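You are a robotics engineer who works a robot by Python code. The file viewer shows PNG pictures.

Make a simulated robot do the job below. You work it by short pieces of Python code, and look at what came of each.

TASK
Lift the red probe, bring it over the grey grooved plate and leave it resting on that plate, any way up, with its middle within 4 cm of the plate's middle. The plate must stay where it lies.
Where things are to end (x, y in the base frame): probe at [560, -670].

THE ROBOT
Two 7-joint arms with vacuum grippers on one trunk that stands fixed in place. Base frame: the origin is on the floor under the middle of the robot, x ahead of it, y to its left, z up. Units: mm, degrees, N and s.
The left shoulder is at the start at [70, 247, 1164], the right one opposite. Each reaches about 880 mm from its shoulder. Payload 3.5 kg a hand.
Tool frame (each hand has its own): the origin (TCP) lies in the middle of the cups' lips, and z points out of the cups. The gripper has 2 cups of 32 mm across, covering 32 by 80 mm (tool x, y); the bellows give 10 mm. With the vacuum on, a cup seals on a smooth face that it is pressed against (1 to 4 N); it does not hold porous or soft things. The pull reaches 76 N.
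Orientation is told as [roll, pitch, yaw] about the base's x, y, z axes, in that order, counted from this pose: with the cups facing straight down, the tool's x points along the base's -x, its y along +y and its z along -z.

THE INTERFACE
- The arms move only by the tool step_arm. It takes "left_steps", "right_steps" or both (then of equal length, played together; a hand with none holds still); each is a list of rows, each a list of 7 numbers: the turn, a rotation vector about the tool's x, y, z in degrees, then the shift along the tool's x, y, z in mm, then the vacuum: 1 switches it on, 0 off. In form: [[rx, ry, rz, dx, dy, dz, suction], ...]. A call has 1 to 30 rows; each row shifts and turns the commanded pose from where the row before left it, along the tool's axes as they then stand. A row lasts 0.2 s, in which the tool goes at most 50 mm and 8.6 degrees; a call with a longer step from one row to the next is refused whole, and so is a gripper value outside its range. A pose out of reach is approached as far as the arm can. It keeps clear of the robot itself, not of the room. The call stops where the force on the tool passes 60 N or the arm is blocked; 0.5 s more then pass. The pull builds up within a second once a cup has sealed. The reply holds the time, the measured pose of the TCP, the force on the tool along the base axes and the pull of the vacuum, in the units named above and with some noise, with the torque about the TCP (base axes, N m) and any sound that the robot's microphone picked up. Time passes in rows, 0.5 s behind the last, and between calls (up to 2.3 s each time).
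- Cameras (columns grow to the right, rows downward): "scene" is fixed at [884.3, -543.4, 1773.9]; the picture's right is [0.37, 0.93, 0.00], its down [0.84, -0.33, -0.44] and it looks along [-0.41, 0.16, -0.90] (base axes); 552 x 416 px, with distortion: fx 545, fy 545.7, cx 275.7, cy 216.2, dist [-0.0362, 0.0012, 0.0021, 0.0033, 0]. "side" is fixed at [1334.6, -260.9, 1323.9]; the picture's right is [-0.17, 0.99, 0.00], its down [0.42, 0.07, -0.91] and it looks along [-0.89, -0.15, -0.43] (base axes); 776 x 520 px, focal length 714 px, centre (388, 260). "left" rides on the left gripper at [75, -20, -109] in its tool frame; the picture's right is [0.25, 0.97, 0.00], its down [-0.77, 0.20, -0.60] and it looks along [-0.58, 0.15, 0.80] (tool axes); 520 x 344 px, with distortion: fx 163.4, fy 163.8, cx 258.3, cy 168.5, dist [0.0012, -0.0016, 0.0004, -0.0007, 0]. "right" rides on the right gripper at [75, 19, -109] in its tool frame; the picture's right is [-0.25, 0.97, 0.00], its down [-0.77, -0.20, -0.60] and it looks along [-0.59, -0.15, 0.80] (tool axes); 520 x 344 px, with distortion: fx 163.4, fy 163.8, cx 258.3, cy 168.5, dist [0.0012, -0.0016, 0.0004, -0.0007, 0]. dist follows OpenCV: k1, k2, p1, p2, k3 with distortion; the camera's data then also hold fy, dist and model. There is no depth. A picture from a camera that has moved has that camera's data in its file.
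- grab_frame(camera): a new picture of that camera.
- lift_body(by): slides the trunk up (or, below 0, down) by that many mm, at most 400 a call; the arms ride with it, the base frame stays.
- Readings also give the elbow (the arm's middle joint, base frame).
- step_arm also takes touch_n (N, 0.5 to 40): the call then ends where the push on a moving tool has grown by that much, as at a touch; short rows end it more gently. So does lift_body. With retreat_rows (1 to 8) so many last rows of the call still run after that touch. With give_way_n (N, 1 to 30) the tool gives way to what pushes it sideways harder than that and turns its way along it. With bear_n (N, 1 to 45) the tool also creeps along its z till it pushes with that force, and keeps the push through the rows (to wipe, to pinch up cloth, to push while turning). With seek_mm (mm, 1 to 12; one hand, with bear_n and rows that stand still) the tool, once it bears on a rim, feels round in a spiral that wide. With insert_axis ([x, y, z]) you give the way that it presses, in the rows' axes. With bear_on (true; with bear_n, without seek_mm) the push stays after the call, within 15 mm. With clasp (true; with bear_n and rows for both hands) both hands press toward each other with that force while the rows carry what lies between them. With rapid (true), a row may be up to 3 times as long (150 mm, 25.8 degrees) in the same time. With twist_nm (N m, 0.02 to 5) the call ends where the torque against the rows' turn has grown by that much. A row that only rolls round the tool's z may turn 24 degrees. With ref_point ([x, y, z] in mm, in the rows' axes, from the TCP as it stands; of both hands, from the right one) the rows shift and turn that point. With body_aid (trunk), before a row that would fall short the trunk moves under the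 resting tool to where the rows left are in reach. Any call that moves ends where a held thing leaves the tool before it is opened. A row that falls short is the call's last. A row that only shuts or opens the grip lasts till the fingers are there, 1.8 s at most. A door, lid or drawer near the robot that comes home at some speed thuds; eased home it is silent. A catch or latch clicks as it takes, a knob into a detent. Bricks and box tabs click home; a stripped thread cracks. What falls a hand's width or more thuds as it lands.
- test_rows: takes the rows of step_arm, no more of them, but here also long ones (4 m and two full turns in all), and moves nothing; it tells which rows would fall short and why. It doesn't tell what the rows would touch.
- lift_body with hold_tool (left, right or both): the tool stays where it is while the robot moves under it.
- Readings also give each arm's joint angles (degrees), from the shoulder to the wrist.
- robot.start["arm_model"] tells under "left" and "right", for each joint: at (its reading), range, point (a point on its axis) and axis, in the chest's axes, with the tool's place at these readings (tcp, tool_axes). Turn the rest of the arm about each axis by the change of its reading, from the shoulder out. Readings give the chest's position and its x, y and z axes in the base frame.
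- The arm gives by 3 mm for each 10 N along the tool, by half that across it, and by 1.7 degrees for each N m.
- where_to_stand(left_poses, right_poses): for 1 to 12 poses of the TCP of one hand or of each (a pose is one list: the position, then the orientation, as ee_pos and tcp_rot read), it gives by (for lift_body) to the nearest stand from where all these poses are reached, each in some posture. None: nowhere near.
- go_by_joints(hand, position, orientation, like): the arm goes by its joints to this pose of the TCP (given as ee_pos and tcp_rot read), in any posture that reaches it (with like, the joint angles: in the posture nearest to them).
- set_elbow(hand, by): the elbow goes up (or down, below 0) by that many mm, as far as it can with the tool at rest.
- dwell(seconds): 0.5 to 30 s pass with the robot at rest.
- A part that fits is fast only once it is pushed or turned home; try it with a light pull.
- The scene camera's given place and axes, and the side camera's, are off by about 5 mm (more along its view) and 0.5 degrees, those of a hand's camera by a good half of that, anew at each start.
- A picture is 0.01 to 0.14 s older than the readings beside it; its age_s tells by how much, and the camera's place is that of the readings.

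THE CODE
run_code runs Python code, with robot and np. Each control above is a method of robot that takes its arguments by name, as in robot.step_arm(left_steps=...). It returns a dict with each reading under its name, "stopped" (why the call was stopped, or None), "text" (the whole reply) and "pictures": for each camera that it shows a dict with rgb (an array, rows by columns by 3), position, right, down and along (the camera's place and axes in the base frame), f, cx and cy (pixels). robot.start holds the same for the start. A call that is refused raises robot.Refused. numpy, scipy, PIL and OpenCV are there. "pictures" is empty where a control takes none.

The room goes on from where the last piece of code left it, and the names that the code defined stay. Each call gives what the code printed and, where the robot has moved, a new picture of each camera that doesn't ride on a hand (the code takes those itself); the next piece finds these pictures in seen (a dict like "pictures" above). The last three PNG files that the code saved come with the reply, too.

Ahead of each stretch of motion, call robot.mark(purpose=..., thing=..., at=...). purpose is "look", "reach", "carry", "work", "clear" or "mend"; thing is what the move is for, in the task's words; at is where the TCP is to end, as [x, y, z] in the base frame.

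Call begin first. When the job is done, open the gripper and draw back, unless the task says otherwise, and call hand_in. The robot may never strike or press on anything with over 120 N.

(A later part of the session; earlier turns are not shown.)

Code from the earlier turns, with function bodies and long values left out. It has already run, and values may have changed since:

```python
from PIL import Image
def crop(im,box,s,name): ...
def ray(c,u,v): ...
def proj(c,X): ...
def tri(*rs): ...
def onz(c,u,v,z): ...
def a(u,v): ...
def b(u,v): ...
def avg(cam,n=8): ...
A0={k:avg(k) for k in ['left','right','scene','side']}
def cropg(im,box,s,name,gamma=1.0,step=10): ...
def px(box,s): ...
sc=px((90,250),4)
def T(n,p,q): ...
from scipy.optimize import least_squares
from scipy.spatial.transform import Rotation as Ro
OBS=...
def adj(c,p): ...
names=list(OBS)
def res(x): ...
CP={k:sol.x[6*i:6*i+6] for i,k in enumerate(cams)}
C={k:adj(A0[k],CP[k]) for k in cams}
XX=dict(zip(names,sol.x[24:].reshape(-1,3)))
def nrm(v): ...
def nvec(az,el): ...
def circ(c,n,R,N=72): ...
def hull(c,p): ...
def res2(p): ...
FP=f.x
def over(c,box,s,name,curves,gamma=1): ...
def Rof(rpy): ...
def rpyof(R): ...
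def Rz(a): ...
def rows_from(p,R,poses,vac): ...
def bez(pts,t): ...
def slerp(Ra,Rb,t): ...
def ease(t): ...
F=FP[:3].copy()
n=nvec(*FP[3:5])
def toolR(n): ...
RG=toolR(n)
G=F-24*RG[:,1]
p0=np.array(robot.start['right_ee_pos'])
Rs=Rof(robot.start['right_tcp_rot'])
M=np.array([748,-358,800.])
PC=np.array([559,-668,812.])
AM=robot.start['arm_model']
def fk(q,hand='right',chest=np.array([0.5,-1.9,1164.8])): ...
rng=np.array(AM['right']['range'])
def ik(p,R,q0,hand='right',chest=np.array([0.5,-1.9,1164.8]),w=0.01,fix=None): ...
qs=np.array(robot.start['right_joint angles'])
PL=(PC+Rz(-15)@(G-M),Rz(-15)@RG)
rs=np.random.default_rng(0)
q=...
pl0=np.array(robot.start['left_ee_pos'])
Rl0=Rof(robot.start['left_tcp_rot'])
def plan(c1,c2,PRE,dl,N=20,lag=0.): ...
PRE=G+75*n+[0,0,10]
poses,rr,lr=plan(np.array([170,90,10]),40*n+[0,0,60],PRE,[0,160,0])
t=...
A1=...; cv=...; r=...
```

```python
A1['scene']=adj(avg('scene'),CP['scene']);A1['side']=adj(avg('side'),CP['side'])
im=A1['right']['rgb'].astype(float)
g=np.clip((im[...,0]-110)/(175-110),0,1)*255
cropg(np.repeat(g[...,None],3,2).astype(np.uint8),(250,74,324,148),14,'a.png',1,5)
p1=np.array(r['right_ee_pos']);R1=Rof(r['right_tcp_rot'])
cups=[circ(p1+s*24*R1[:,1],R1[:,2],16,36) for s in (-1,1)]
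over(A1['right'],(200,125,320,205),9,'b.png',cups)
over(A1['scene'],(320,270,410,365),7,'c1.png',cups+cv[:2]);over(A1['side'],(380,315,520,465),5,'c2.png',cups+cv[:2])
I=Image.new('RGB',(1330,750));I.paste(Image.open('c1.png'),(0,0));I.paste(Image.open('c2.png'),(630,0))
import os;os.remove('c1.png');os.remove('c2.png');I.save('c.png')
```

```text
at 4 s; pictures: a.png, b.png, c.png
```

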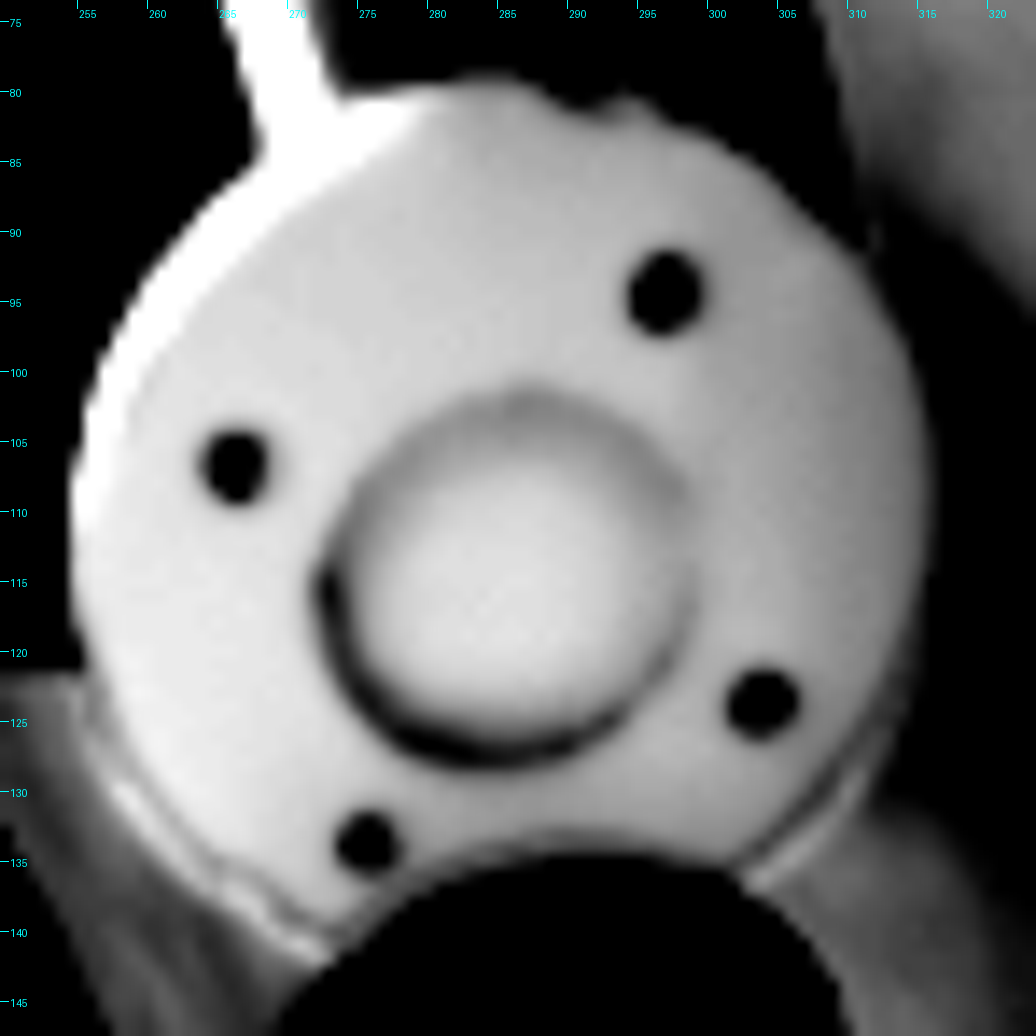

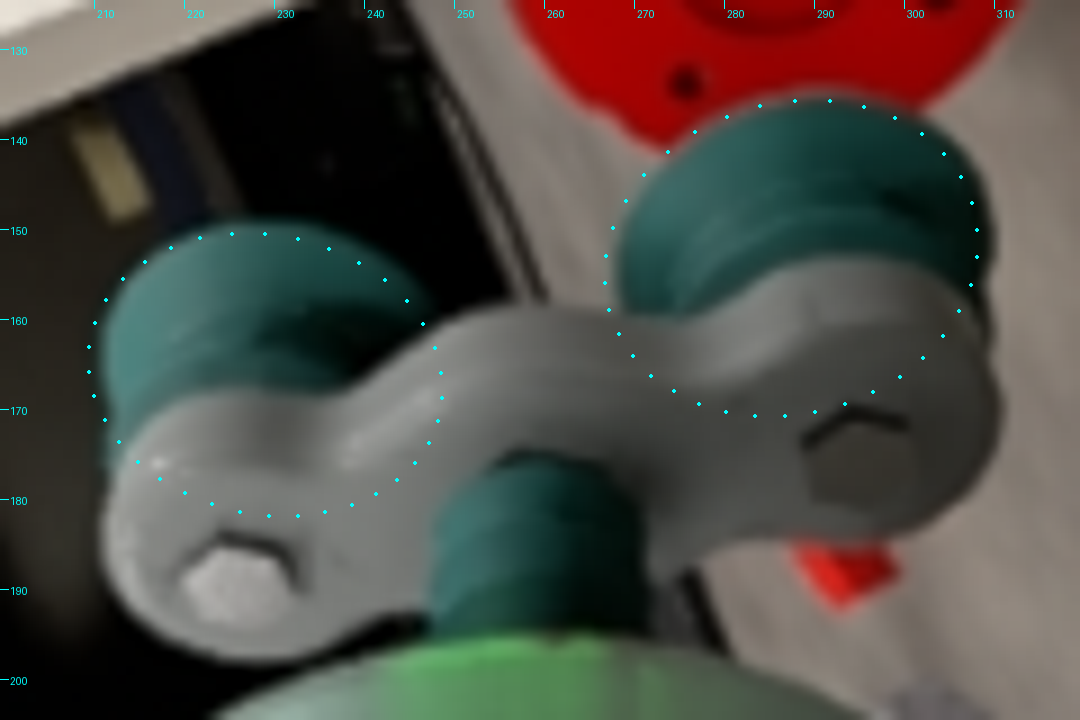

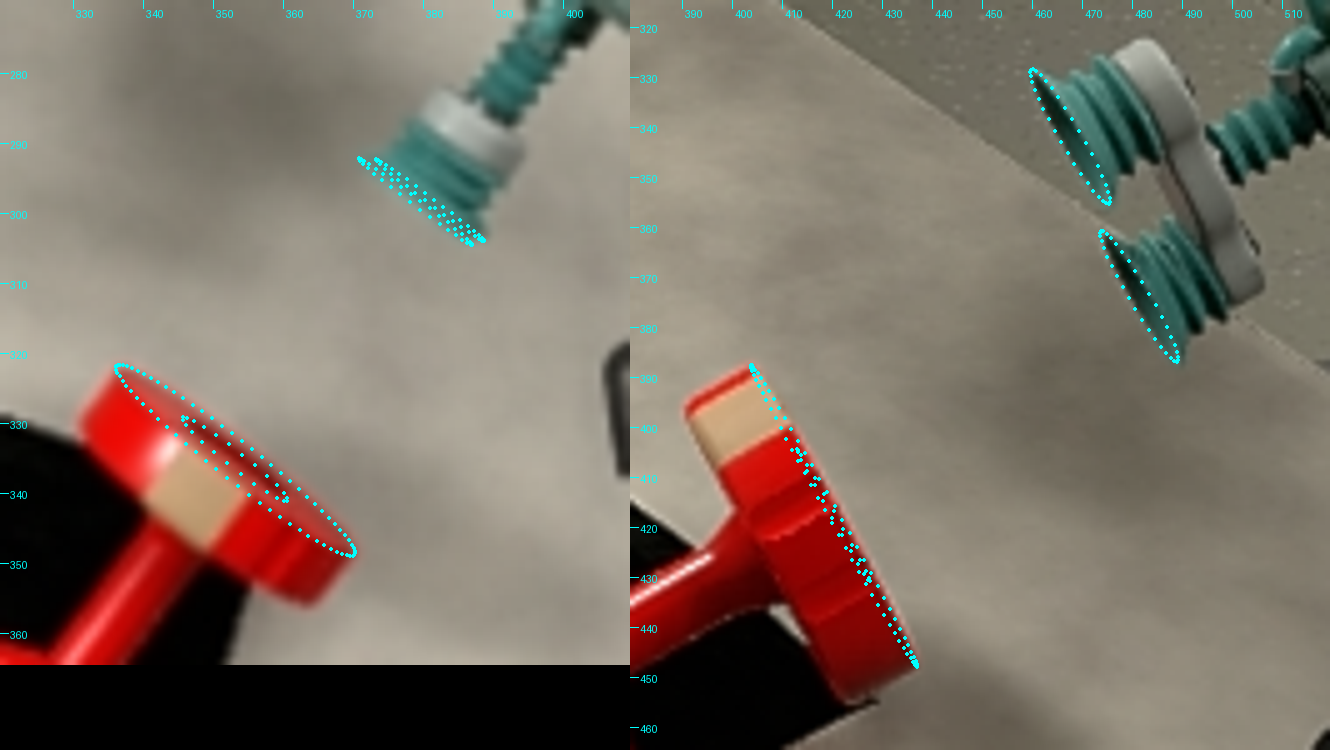

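```python
h=px((250,74),14);hb=px((200,125),9);hf=px((0,0),2)
holes=[h(*p) for p in [(665,293),(235,467),(368,845),(762,704)]]
rec=[h(*p) for p in [(530,382),(440,408),(355,490),(312,590),(335,690),(400,752),(490,772),(590,745),(665,680),(698,590),(688,490),(620,410)]]
cupP=[hb(*p) for p in [(617,270),(635,200),(700,130),(780,97),(850,92),(930,118),(975,165),(993,235)]]
cupM=[hb(*p) for p in [(101,350),(118,285),(170,238),(255,217),(330,228),(395,265),(432,305)]]
Rraw=avg('right',1)
def plane(c,uv,P0,nn):
    o,d=ray(c,*uv);return o+d*((P0-o)@nn)/(d@nn)
def res3(x):
    c=adj(Rraw,x[:6]);c0=adj(A0['right'],x[:6]);p=x[6:13];Fc=p[:3];nn=nvec(p[3],p[4]);Rh,ph,Rr=x[13:16]
    r=list(x[:6]/np.array([.3,.3,.3,2.5,2.5,3.5]))
    r+=list(res2(p)/.6)
    u=nrm(np.cross([0,0,1],nn));v=np.cross(nn,u)
    for i,uv in enumerate(holes):
        a=ph+i*np.pi/2;r+=list((proj(c,Fc+Rh*(np.cos(a)*u+np.sin(a)*v))[0]-uv)/.3)
    r+=[(np.linalg.norm(plane(c,uv,Fc,nn)-Fc)-Rr)/.5 for uv in rec]
    for s,pts in ((1,cupP),(-1,cupM)):
        cc=p1+s*24*R1[:,1];r+=[(np.linalg.norm(plane(c,uv,cc,R1[:,2])-cc)-16)/.3 for uv in pts]
    r+=list((proj(c,XX['k1'])[0]-hf(713,364))/1.5)+list((proj(c,XX['k2'])[0]-hf(872,548))/1.5)
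    for nm in names:
        if 'right' in OBS[nm]: r+=list((proj(c0,XX[nm])[0]-OBS[nm]['right'])/1.)
    return np.array(r)
u=nrm(np.cross([0,0,1],n));v=np.cross(n,u)
hh=[plane(A1['right'],uv,F,n)-F for uv in holes];print([(round(x@u,1),round(x@v,1)) for x in hh])
s=least_squares(res3,np.r_[CP['right'],FP,25,np.arctan2(hh[0]@v,hh[0]@u),16],loss='soft_l1')
print(s.x,FP);print(s.fun.round(1))
```

```text
[(np.float64(19.1), np.float64(-14.2)), (np.float64(14.7), np.float64(20.7)), (np.float64(-20.3), np.float64(16.5)), (np.float64(-16.0), np.float64(-18.6))]
[   0.05    0.52    0.1    -3.19    2.63    2.35  717.67 -330.6   840.9   118.04   23.25   36.5    16.66   25.09   -0.66   16.17] [ 716.52 -330.46  839.26  118.12   23.07   36.32   16.65]
[ 0.2  1.7  0.3 -1.3  1.1  0.7  0.2 -0.2 -0.3  0.1  0.   0.3 -0.2 -0.9 -1.1 -0.5 -0.3 -0.7  0.6 -1.2  0.3 -0.1 -0.  -0.4  0.5  0.3  0.1  0.5 -0.6
  0.5 -0.9  0.6  2.5  0.8  1.3  1.1  0.7 -0.4 -1.   1.   0.3  1.   0.1  0.2 -0.  -0.7 -1.   0.4  0.   0.1 -0.1  0.5 -0.   0.2 -0.1  0.6 -0.2 -1.3
  0.3  0.5  0.3 -0.1 -0.   0.3 -0.5 -0.3  0.   0.2 -0.4 -0.9 -1.1 -0.6  0.3  0.6  1.2 -0.   0.7  1.   1.   0.9  0.1  0.   1.9  0.4  1.2 -0.1 -0.3
 -0.4  0.3 -1.5 -0.6  0.  -0.7  0.3 -1.3  0.5 -0.1 -0.1]
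at 4 s; pictures: none, as the robot has not moved
```

```python
CP['right']=s.x[:6].copy()
F=np.array([717.5,-330.6,840.7]);n=nvec(118.05,23.2);RG=toolR(n);G=F-24*RG[:,1]
def cur(r): return np.array(r['right_ee_pos']),Rof(r['right_tcp_rot'])
def show(r): print({k:r[k] for k in ['stopped','time_s','right_ee_pos','right_tcp_rot','right_contact_force','right_torque','right_pull','right_joint angles','right_elbow']},[l for l in r['text'].split('\n') if 'sound' in l or 'short' in l])
p,R=cur(r);N=7;E=G+6*n
poses=[(p+(E-p)*ease(i/N),slerp(R,RG,ease(i/N))) for i in range(1,N+1)]
robot.mark(purpose='reach',thing='red probe',at=G.round(1).tolist())
r=robot.step_arm(right_steps=rows_from(p,R,poses,0));show(r)
p,R=cur(r);print('offset in tool axes',RG.T@(p-G))
poses=[(G+d*n,RG) for d in [4,2,0.5,-1,-2.5,-4]]
r=robot.step_arm(right_steps=rows_from(p,R,poses,1)+[[0,0,0,0,0,0,1]]*2,touch_n=4);show(r)
p,R=cur(r);print('offset in tool axes',RG.T@(p-G))
def views(cv,sb=(290,290,410,410),db=(310,345,500,520)):
    V={k:adj(avg(k,4),CP[k]) for k in ['scene','side','right']}
    over(V['scene'],sb,int(1000/(sb[2]-sb[0])),'a.png',cv);over(V['side'],db,int(1100/(db[2]-db[0])),'b.png',cv);over(V['right'],(160,30,400,240),4,'c.png',cv)
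    return V
cv=[circ(F,n,36.5),np.linspace(XX['butt'],XX['tip'],20)]
V=views(cv)
```

```text
{'stopped': None, 'time_s': 6.3, 'right_ee_pos': [720.2, -334.5, 865.2], 'right_tcp_rot': [-67.2, -0.1, 27.8], 'right_contact_force': [1.2, -0.4, -0.1], 'right_torque': [-0.03, 0.02, 0.0], 'right_pull': 0.1, 'right_joint angles': [91.5, -14.4, -1.5, 52.3, 62.5, -5.6, -40.2], 'right_elbow': [417.3, -157.4, 1142.0]} []
offset in tool axes [-0.55 -0.37 -5.32]
{'stopped': None, 'time_s': 8.0, 'right_ee_pos': [722.0, -339.9, 862.7], 'right_tcp_rot': [-65.9, -0.3, 28.3], 'right_contact_force': [-1.2, 1.5, 3.7], 'right_torque': [0.34, 0.16, 0.0], 'right_pull': 37.8, 'right_joint angles': [92.0, -13.3, -1.2, 52.6, 60.7, -5.3, -40.7], 'right_elbow': [419.9, -164.9, 1147.1]} []
offset in tool axes [ 0.4  -0.29  0.82]
at 8 s; pictures: scene, side, a.png, b.png, c.png
```

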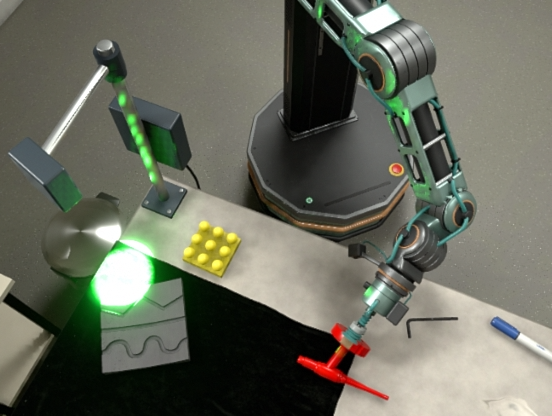

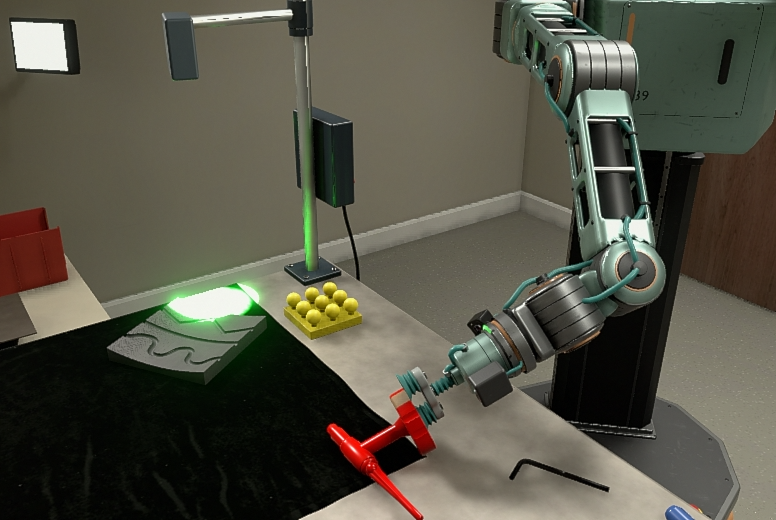

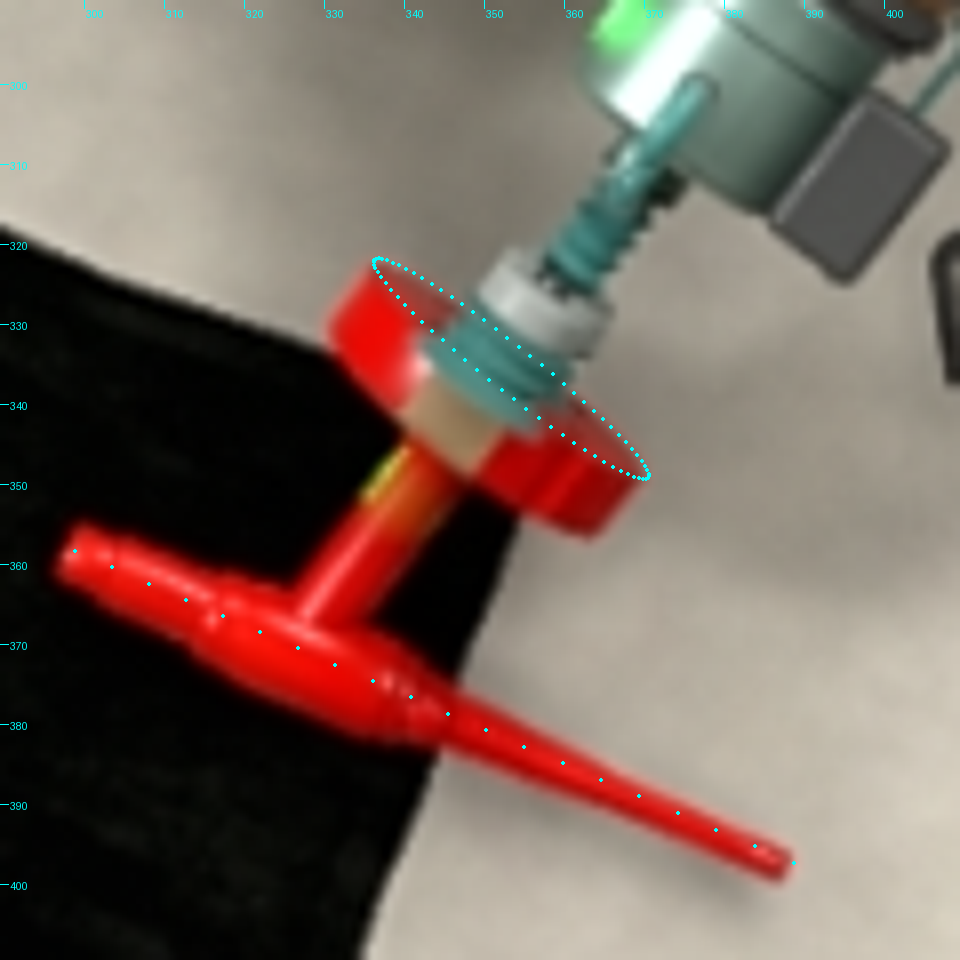

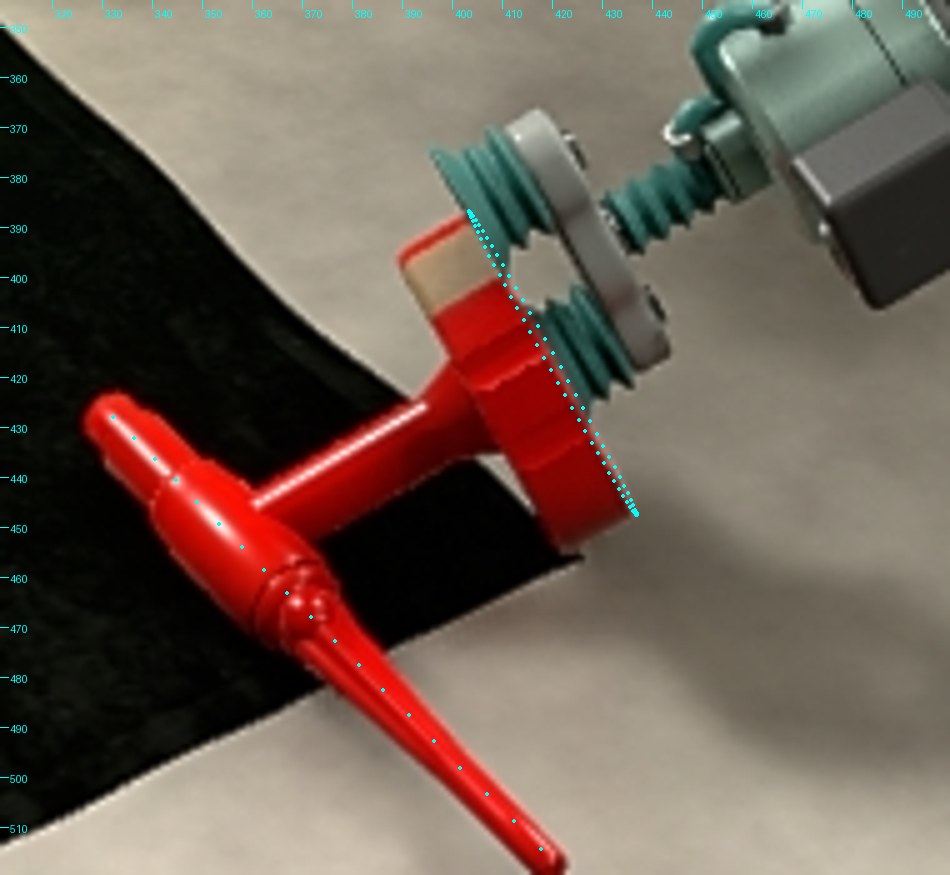

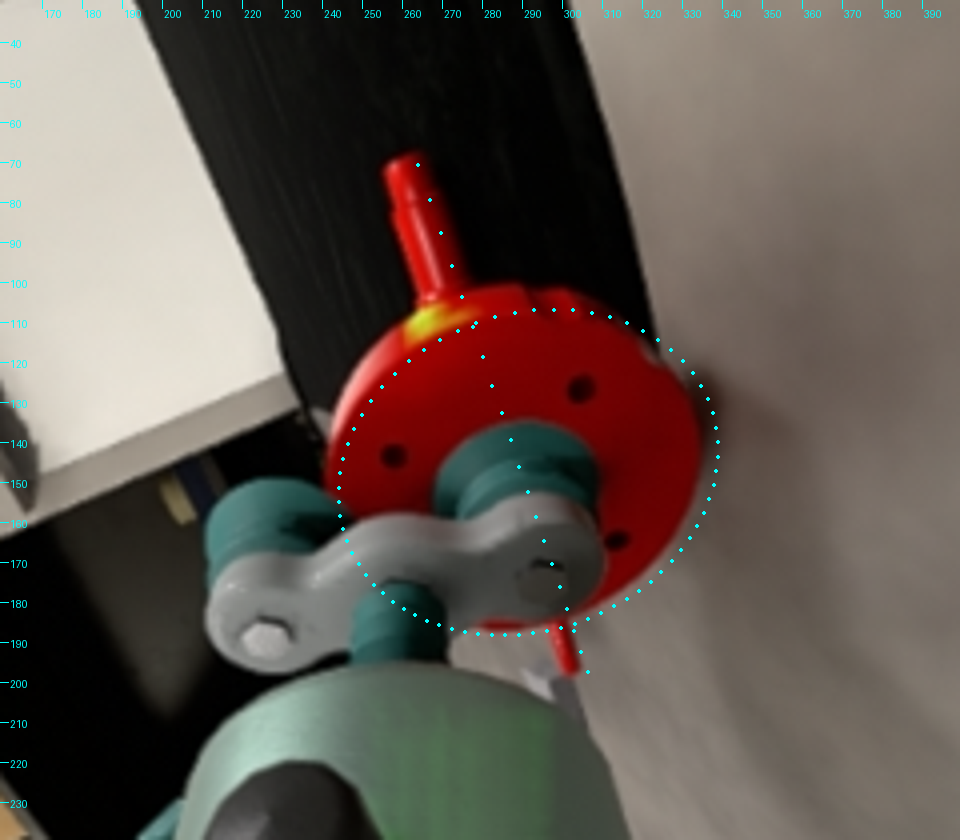

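```python
rG=r
cropg(V['side']['rgb'],(95,280,280,395),6,'a.png',.6);cropg(V['scene']['rgb'],(85,265,205,385),8,'b.png',.7)
U=nrm(XX['pB']-XX['pA']);U[2]=0;W=np.cross([0,0,1],U)
for q in [(68,392),(150,425),(260,460),(350,480),(410,488),(457,489)]:
    X=plane(C['side'],sc(*q),XX['pB'],nrm(np.cross([0,0,1],XX['pC']-XX['pB'])));print(X,(X-XX['pB'])@W)
print(U,W)
```

```text
[ 616.3  -754.93  818.04] -150.6541532064044
[ 623.17 -723.35  813.32] -118.3437873381377
[ 632.3  -681.32  810.79] -75.34359561497969
[ 639.69 -647.35  812.14] -40.581737628198624
[ 644.57 -624.93  815.08] -17.64599382145461
[ 648.37 -607.44  819.35] 0.25414109160314247
[ 0.98 -0.2   0.  ] [ 0.2   0.98 -0.  ]
at 8 s; pictures: a.png, b.png
```

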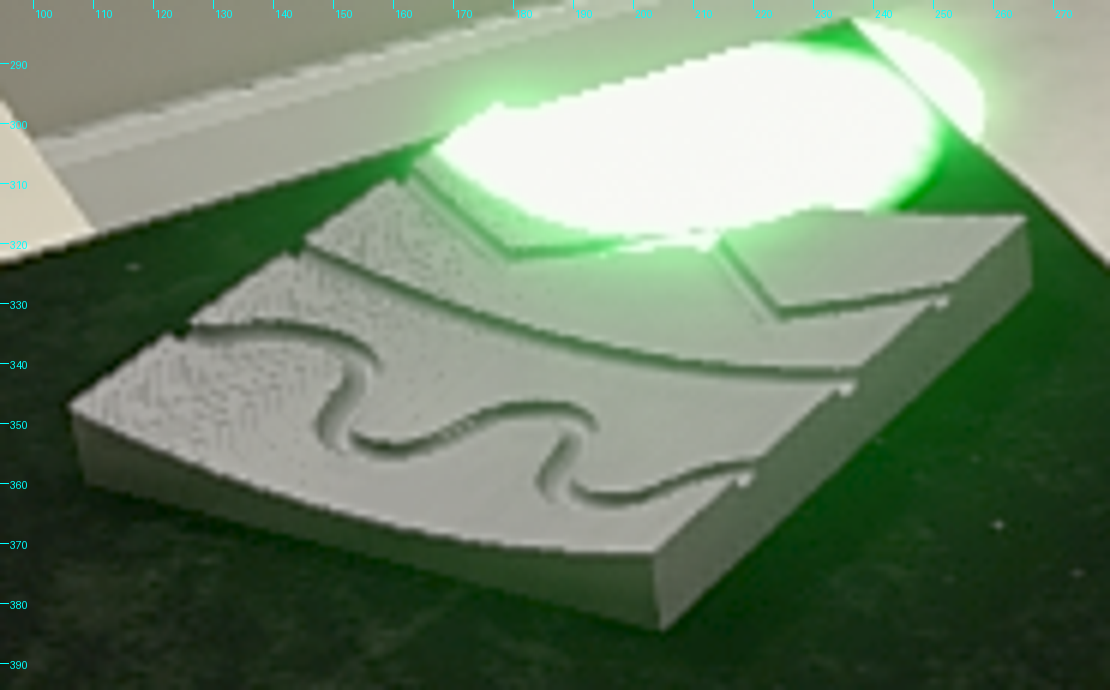

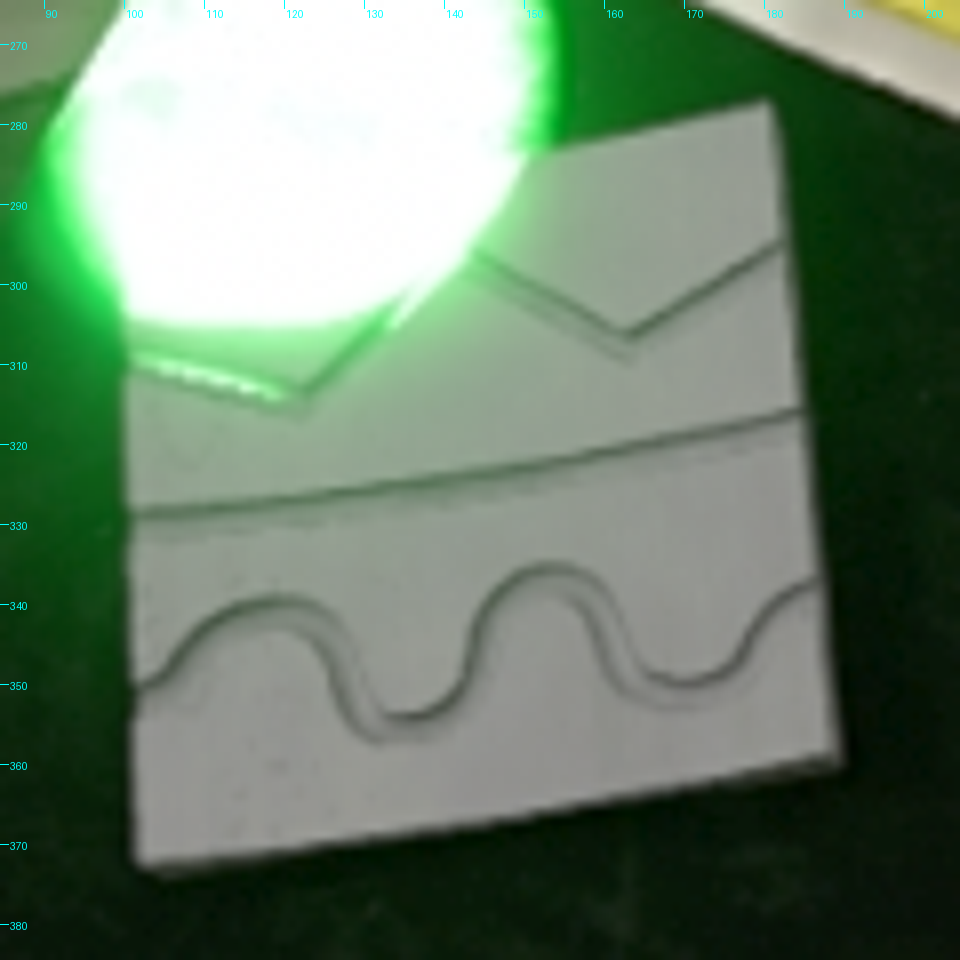

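```python
sh=np.array([0,-1.2,0.]) # probe nudged slightly
B0=XX['butt']+[0,0,2]+sh;T0=XX['tip']+[0,0,2]+sh;ax=nrm(T0-B0);F1=F+sh
prof=np.array([(0,6.5),(9,6.5),(10,8),(33,8.5),(35,10.5),(58,12),(80,10.5),(88,7),(165,3.8)])
pen=np.vstack([circ(B0+ax*s_,ax,np.interp(s_,*prof.T),24) for s_ in np.arange(0,166,3.)])
fl=np.vstack([circ(F1,n,36.3),circ(F1-16.6*n,n,36.3)])
PTS=np.vstack([pen,fl]);print('low',pen[:,2].min(),fl[:,2].min())
ss=np.arange(0,165.);ww=np.pi*np.interp(ss,*prof.T)**2
parts=[(np.pi*36**2*16.6,F1-8.3*n),(np.pi*9.5**2*48,F1-40*n),(ww.sum(),B0+ax*(ss@ww)/ww.sum())]
COM=sum(w*c for w,c in parts)/sum(w for w,c in parts)
def bbc(Bm): q=PTS@Bm;return Bm@((q.min(0)+q.max(0))/2)
e2=nrm(ax-n*(ax@n));e3=nrm(n-ax*(ax@n))
mids=dict(com=COM,aabb=bbc(np.eye(3)),stem=bbc(np.c_[n,e2,np.cross(n,e2)]),pen=bbc(np.c_[ax,e3,np.cross(ax,e3)]));print(mids)
PC=np.array([559,-667.5,811.5])
def hgt(X):
    d=X-PC;u=d@U;w=d@W
    return np.where((abs(u)<=75)&(abs(w)<=75),811.5+8*(w/75)**2,800)
M=np.array([749,-357,825.])
def restpose(yaw,off=(0,0)):
    def place(x):
        Q=Ro.from_rotvec(np.radians([x[0],x[1],0])).as_matrix()@Rz(yaw)
        t=np.array([PC[0]+off[0],PC[1]+off[1],0]);X=(PTS-M)@Q.T+t
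        t[2]=(hgt(X)-X[:,2]).max();return Q,t
    from scipy.optimize import minimize
    def cost(x): Q,t=place(x);return (Q@(COM-M)+t)[2]
    o=min((minimize(cost,x0,method='Nelder-Mead',options=dict(initial_simplex=np.array(x0)+[[0,0],[2,0],[0,2]])) for x0 in [(0,0),(-2,2),(2,-2)]),key=lambda o:o.fun)
    Q,t=place(o.x);X=(PTS-M)@Q.T+t;g=X[:,2]-hgt(X)
    uw=lambda X:np.c_[(np.atleast_2d(X)-PC)@U,(np.atleast_2d(X)-PC)@W].round(0).tolist()
    print(yaw,off,'tilt',o.x,t,'contacts',uw(X[g<.03]),'com',uw(Q@(COM-M)+t),'ends',uw((np.array([B0,T0])-M)@Q.T+t),{k:round(float(np.linalg.norm((Q@(m-M)+t)[:2]-[560,-670])),1) for k,m in mids.items()})
    return Q,t
pg,Rg=cur(rG)
for yaw in [0,-5,-10,-20]:
    Q,t=restpose(yaw,(-3,3));pp=Q@(pg-M)+t;RR=Q@Rg
    q=np.array(rG['right_joint angles'])
    for f_ in np.linspace(0,1,8): q,e=ik(pg+(pp-pg)*f_,slerp(Rg,RR,f_),q)
    print('  TCP',pp,'cam',pp+RR@[90,19,-125],q.round(0),fk(q)[2][3:6].round(0).tolist())
```

```text
low 798.9596277499354 800.7959514858253
{'com': array([ 733.98, -355.22,  828.1 ]), 'aabb': array([ 758.78, -372.76,  836.51]), 'stem': array([ 763.15, -355.91,  818.21]), 'pen': array([ 749.03, -348.82,  825.05])}
0 (-3, 3) tilt [-2.47 -0.15] [ 556.   -664.5   837.37] contacts [[8.0, -30.0], [68.0, 60.0], [67.0, 61.0], [-36.0, 21.0]] com [[-19.0, 1.0]] ends [[-23.0, -77.0], [67.0, 61.0]] {'com': 20.4, 'aabb': 11.3, 'stem': 12.0, 'pen': 14.2}
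  TCP [ 528.9  -645.8   874.23] cam [ 391.65 -579.89  904.28] [106.  15. -18.  96.  41.  36. -31.] [[408.0, -350.0, 1230.0], [458.0, -428.0, 990.0], [446.0, -490.0, 945.0]]
-5 (-3, 3) tilt [-2.68  0.69] [ 556.   -664.5   837.35] contacts [[5.0, -31.0], [72.0, 54.0], [71.0, 55.0], [-35.0, 24.0]] com [[-19.0, 3.0]] ends [[-30.0, -75.0], [72.0, 54.0]] {'com': 20.7, 'aabb': 11.4, 'stem': 11.3, 'pen': 14.0}
  TCP [ 531.04 -643.36  874.41] cam [ 400.4  -565.6   905.59] [105.  15. -15.  94.  45.  30. -30.] [[410.0, -346.0, 1227.0], [473.0, -416.0, 987.0], [463.0, -481.0, 945.0]]
-10 (-3, 3) tilt [-2.78  1.67] [ 556.  -664.5  837.3] contacts [[2.0, -32.0], [75.0, 48.0], [-33.0, 26.0]] com [[-19.0, 4.0]] ends [[-37.0, -73.0], [76.0, 47.0]] {'com': 20.9, 'aabb': 11.6, 'stem': 10.6, 'pen': 13.8}
  TCP [ 533.47 -641.15  874.59] cam [ 410.55 -552.17  907.13] [105.  14. -13.  90.  49.  23. -29.] [[412.0, -343.0, 1223.0], [488.0, -406.0, 985.0], [481.0, -473.0, 946.0]]
-20 (-3, 3) tilt [-2.4   3.47] [ 556.   -664.5   837.21] contacts [[-5.0, -32.0], [-2.0, -31.0], [75.0, 27.0], [-29.0, 31.0]] com [[-18.0, 7.0]] ends [[-50.0, -66.0], [82.0, 32.0]] {'com': 21.3, 'aabb': 12.2, 'stem': 9.3, 'pen': 13.2}
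  TCP [ 538.76 -637.61  874.93] cam [ 434.01 -528.61  910.02] [102.  14. -10.  82.  55.  10. -30.] [[415.0, -337.0, 1209.0], [521.0, -393.0, 981.0], [518.0, -463.0, 947.0]]
at 8 s; pictures: none, as the robot has not moved
```

```python
Q,t=restpose(-6,(-4,3));PP=Q@(pg-M)+t;RP=Q@Rg;TPL=t.copy();QPL=Q.copy()
H=PP+[0,0,22];pc=G-4*n;N=24
poses=[(bez([pc,pc+[0,0,140],H+[15,25,80],H],ease(i/N)),slerp(RG,RP,ease((i/N-.2)/.8))) for i in range(1,N+1)]
rr=rows_from(pc,RG,poses,1);tt=robot.test_rows(right_steps=rr+rows_from(H,RP,[(PP,RP)],1));print(tt['text'],np.linalg.norm(np.array(rr)[:,3:6],axis=1).round())
if tt['text'].startswith('every'):
    robot.mark(purpose='carry',thing='red probe',at=PP.round(1).tolist())
    r=robot.step_arm(right_steps=rr);show(r)
    p,R=cur(r);print(H,rpyof(RP))
    def held(X,p,R): return (np.atleast_2d(X)-pg)@Rg@R.T+p
    base=[circ(F1,n,36.5),np.linspace(B0,T0,20)]
    V=views([held(x,p,R) for x in base],(70,230,230,390),(90,220,330,400))
```

```text
-6 (-4, 3) tilt [-2.74  0.86] [ 555.   -664.5   837.35] contacts [[3.0, -32.0], [72.0, 52.0], [71.0, 53.0], [-35.0, 24.0]] com [[-20.0, 3.0]] ends [[-32.0, -75.0], [72.0, 52.0]] {'com': 21.7, 'aabb': 11.1, 'stem': 10.3, 'pen': 14.2}
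every row is in reach [ 2.  6.  9. 12. 14. 16. 19. 22. 25. 28. 30. 32. 32. 31. 29. 26. 23. 19. 15. 12.  9.  6.  4.  1.]
{'stopped': None, 'time_s': 13.3, 'right_ee_pos': [529.6, -643.1, 893.4], 'right_tcp_rot': [-68.0, 1.5, 22.4], 'right_contact_force': [-0.4, 0.0, -0.5], 'right_torque': [0.53, 0.21, -0.04], 'right_pull': 37.4, 'right_joint angles': [109.6, 17.3, -12.8, 95.2, 47.7, 30.1, -33.2], 'right_elbow': [402.0, -360.0, 1251.6]} []
[ 530.5  -642.88  896.43] [-68.11   1.54  22.28]
at 13 s; pictures: scene, side, a.png, b.png, c.png
```

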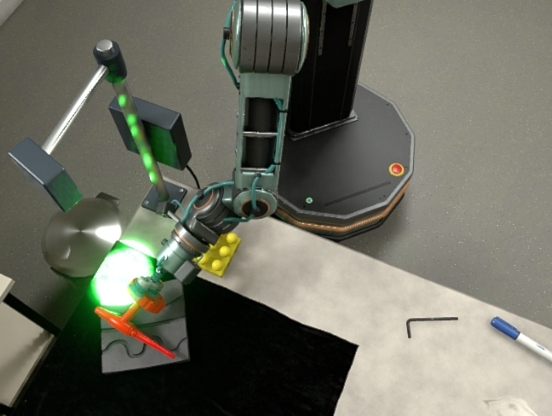

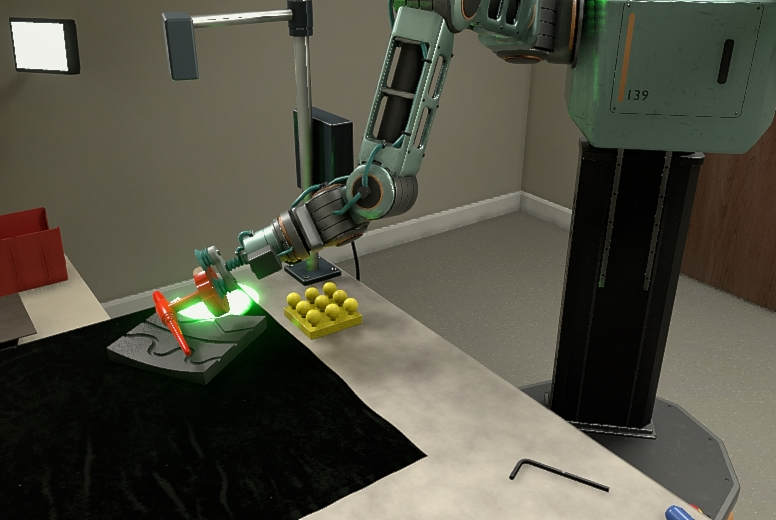

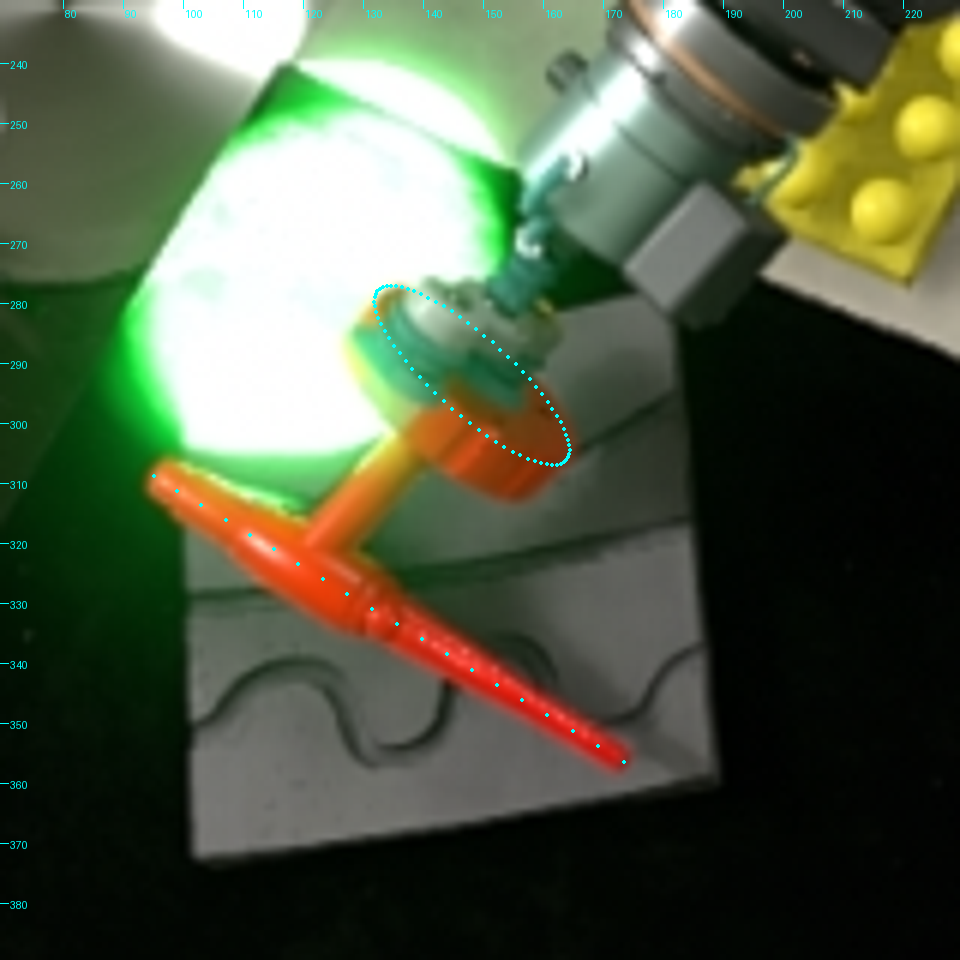

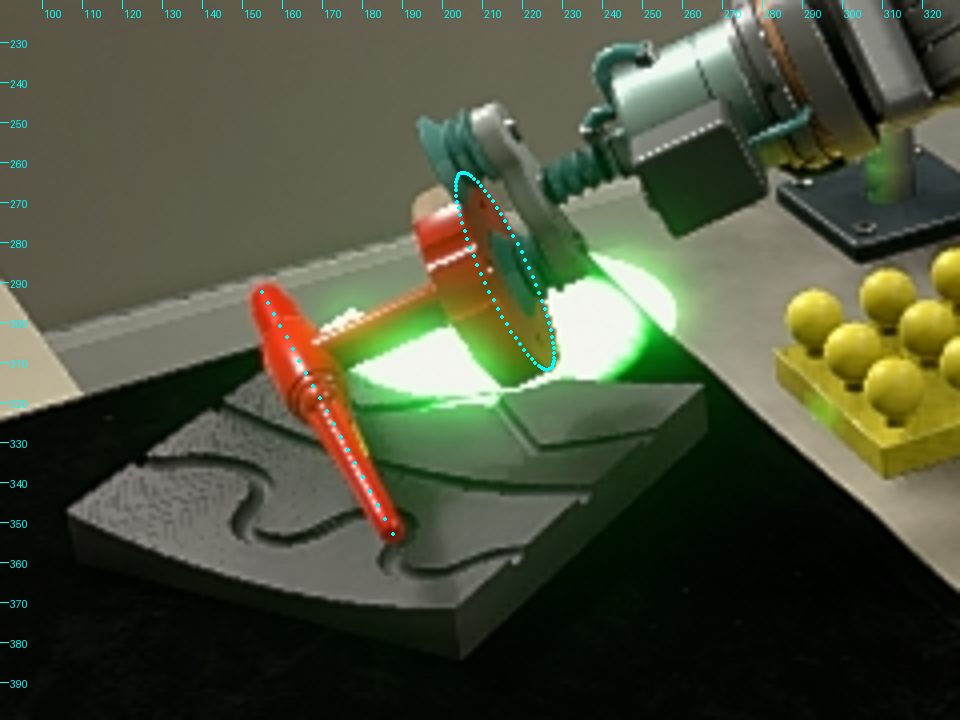

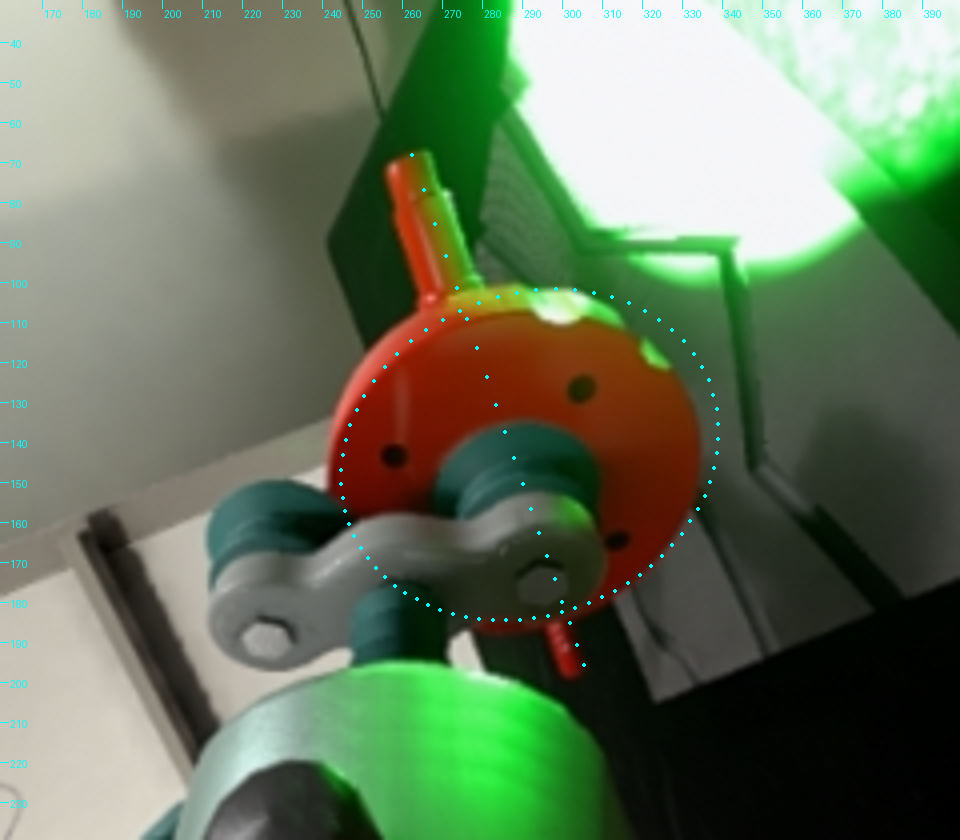

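```python
p,R=cur(r)
poses=[(p+[0,0,-d],R) for d in [3,7,11,14,16,17.5,19,20,21,22,23,24]]
r=robot.step_arm(right_steps=rows_from(p,R,poses,1),touch_n=2.5);show(r)
p,R=cur(r);print(PP)
V=views([held(x,p,R) for x in base],(70,230,230,390),(90,220,330,400))
```

```text
{'stopped': "stopped in row 12 (right hand): the force on the tool changed by as much as was asked; the commanded pose now lies on the row's line, as far along as the tool got", 'time_s': 16.3, 'right_ee_pos': [530.3, -641.6, 873.4], 'right_tcp_rot': [-68.0, 1.3, 22.6], 'right_contact_force': [0.0, 0.2, 1.6], 'right_torque': [0.46, 0.18, 0.01], 'right_pull': 37.7, 'right_joint angles': [105.8, 17.3, -11.9, 92.8, 48.2, 30.3, -31.7], 'right_elbow': [406.0, -357.2, 1228.2]} []
[ 530.5  -642.88  874.43]
at 16 s; pictures: scene, side, a.png, b.png, c.png
```

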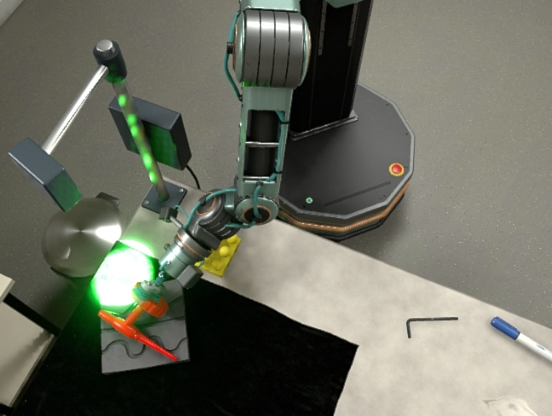

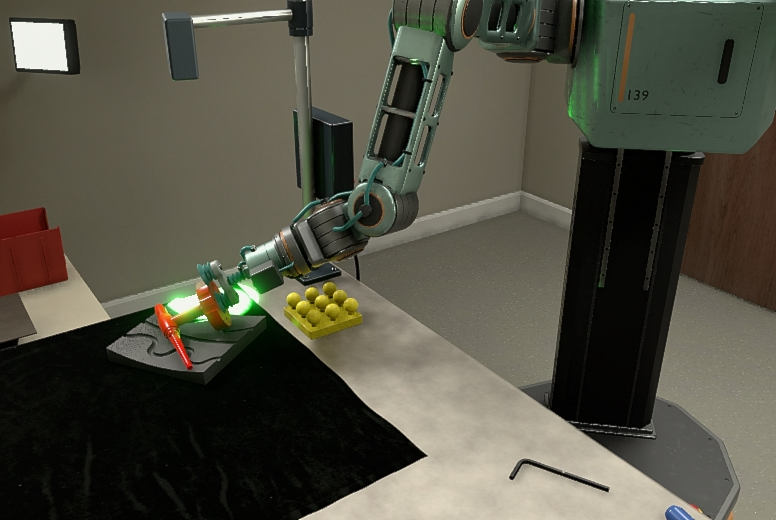

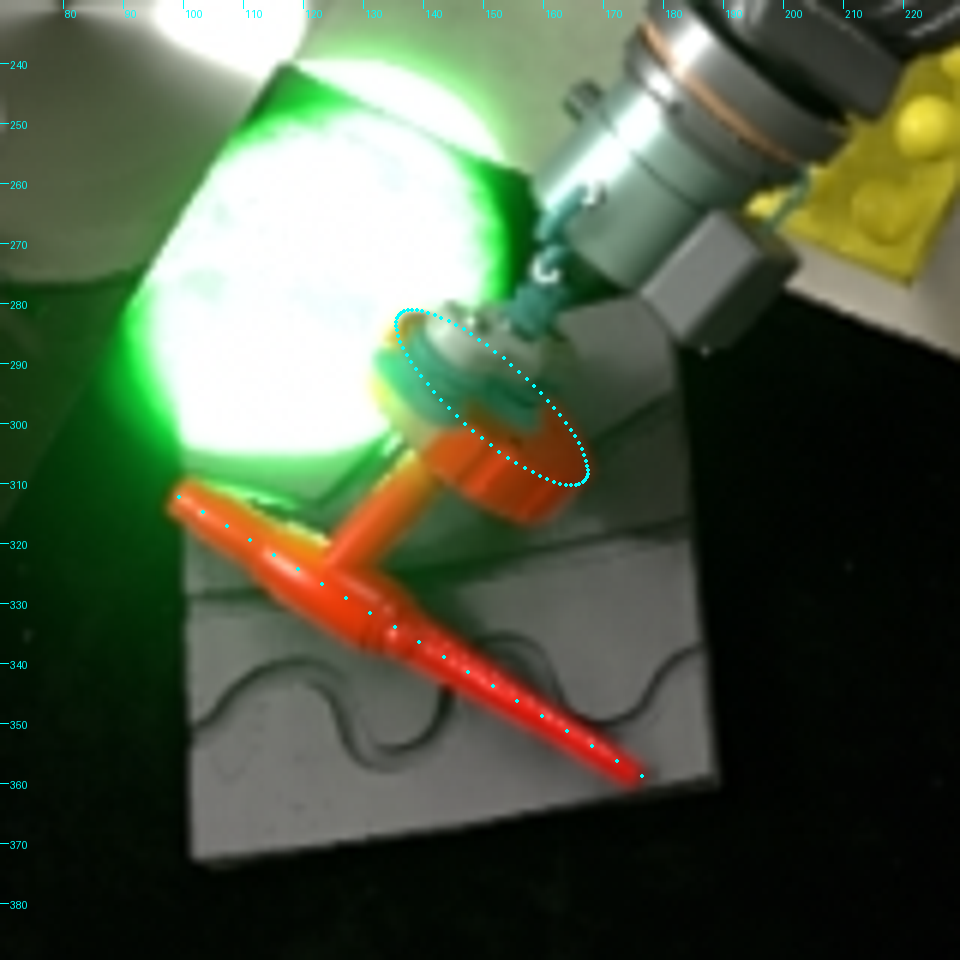

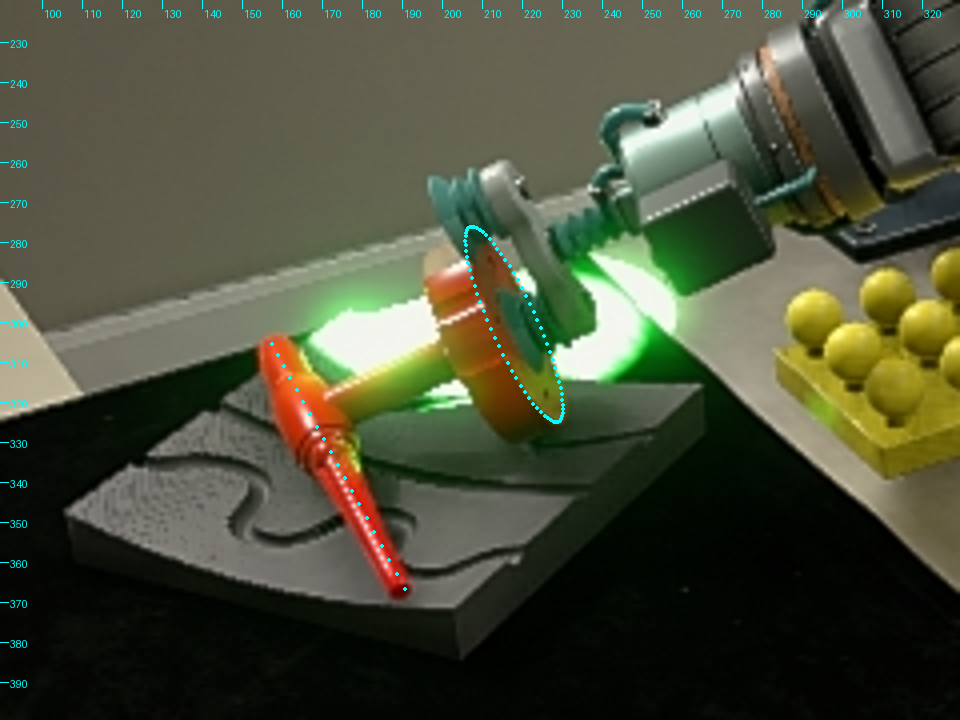

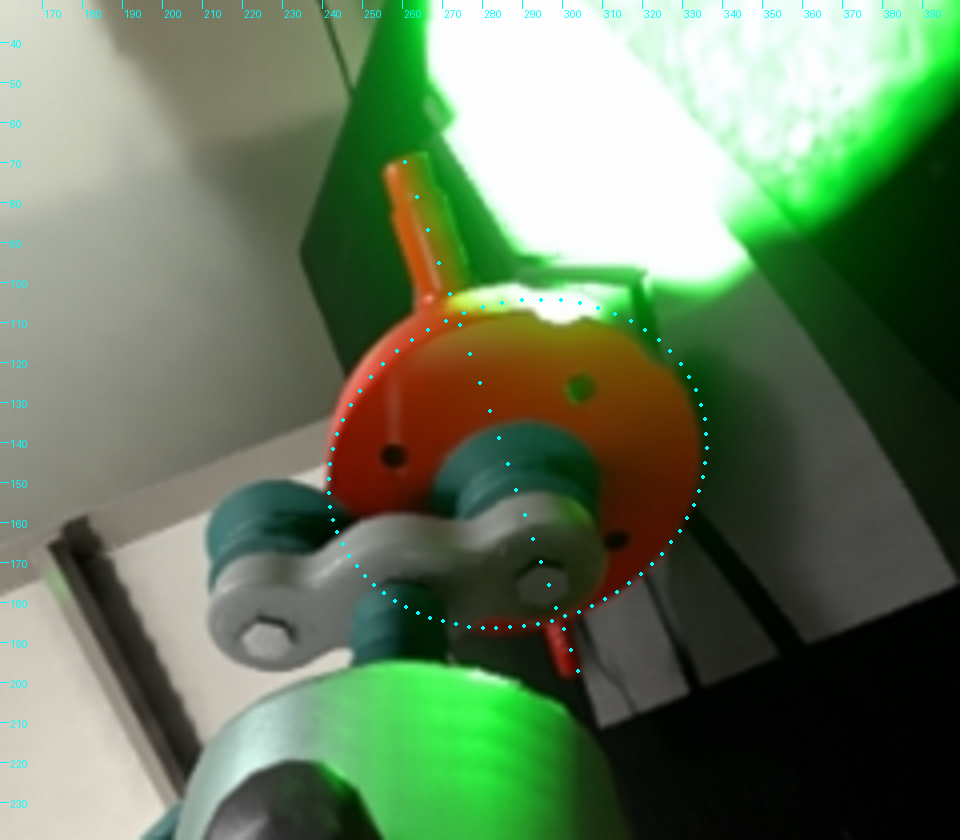

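```python
p,R=cur(r);E=p+[40,105,70];N=10
poses=[(bez([p,p-25*R[:,2],p+[15,65,35],E],ease(i/N)),R) for i in range(1,N+1)]
rr=[[0]*7]*4+rows_from(p,R,poses,0)
tt=robot.test_rows(right_steps=rr);print(tt['text'])
if tt['text'].startswith('every'):
    robot.mark(purpose='clear',thing='red probe',at=E.round(1).tolist())
    rel=(p,R)
    r=robot.step_arm(right_steps=rr);show(r)
    V=views([held(x,*rel) for x in base]+[np.array([XX['pA'],XX['pB'],XX['pC'],XX['ball'],[560,-670,812]])],(70,230,230,390),(90,220,330,400))
    print({k:(held(m,*rel)[0].round(),round(float(np.linalg.norm(held(m,*rel)[0][:2]-[560,-670])),1)) for k,m in mids.items()})
```

```text
every row is in reach
{'stopped': None, 'time_s': 19.8, 'right_ee_pos': [570.9, -537.8, 942.0], 'right_tcp_rot': [-67.8, 1.4, 22.5], 'right_contact_force': [-0.2, 0.0, 0.9], 'right_torque': [0.01, 0.0, 0.0], 'right_pull': 0.0, 'right_joint angles': [115.4, 6.0, -4.7, 99.3, 57.4, 19.1, -28.6], 'right_elbow': [404.5, -286.6, 1287.2]} []
{'com': (array([ 540., -660.,  839.]), 22.3), 'aabb': (array([ 563., -679.,  848.]), 9.7), 'stem': (array([ 569., -664.,  829.]), 11.2), 'pen': (array([ 556., -655.,  836.]), 15.7)}
at 20 s; pictures: scene, side, a.png, b.png, c.png
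```

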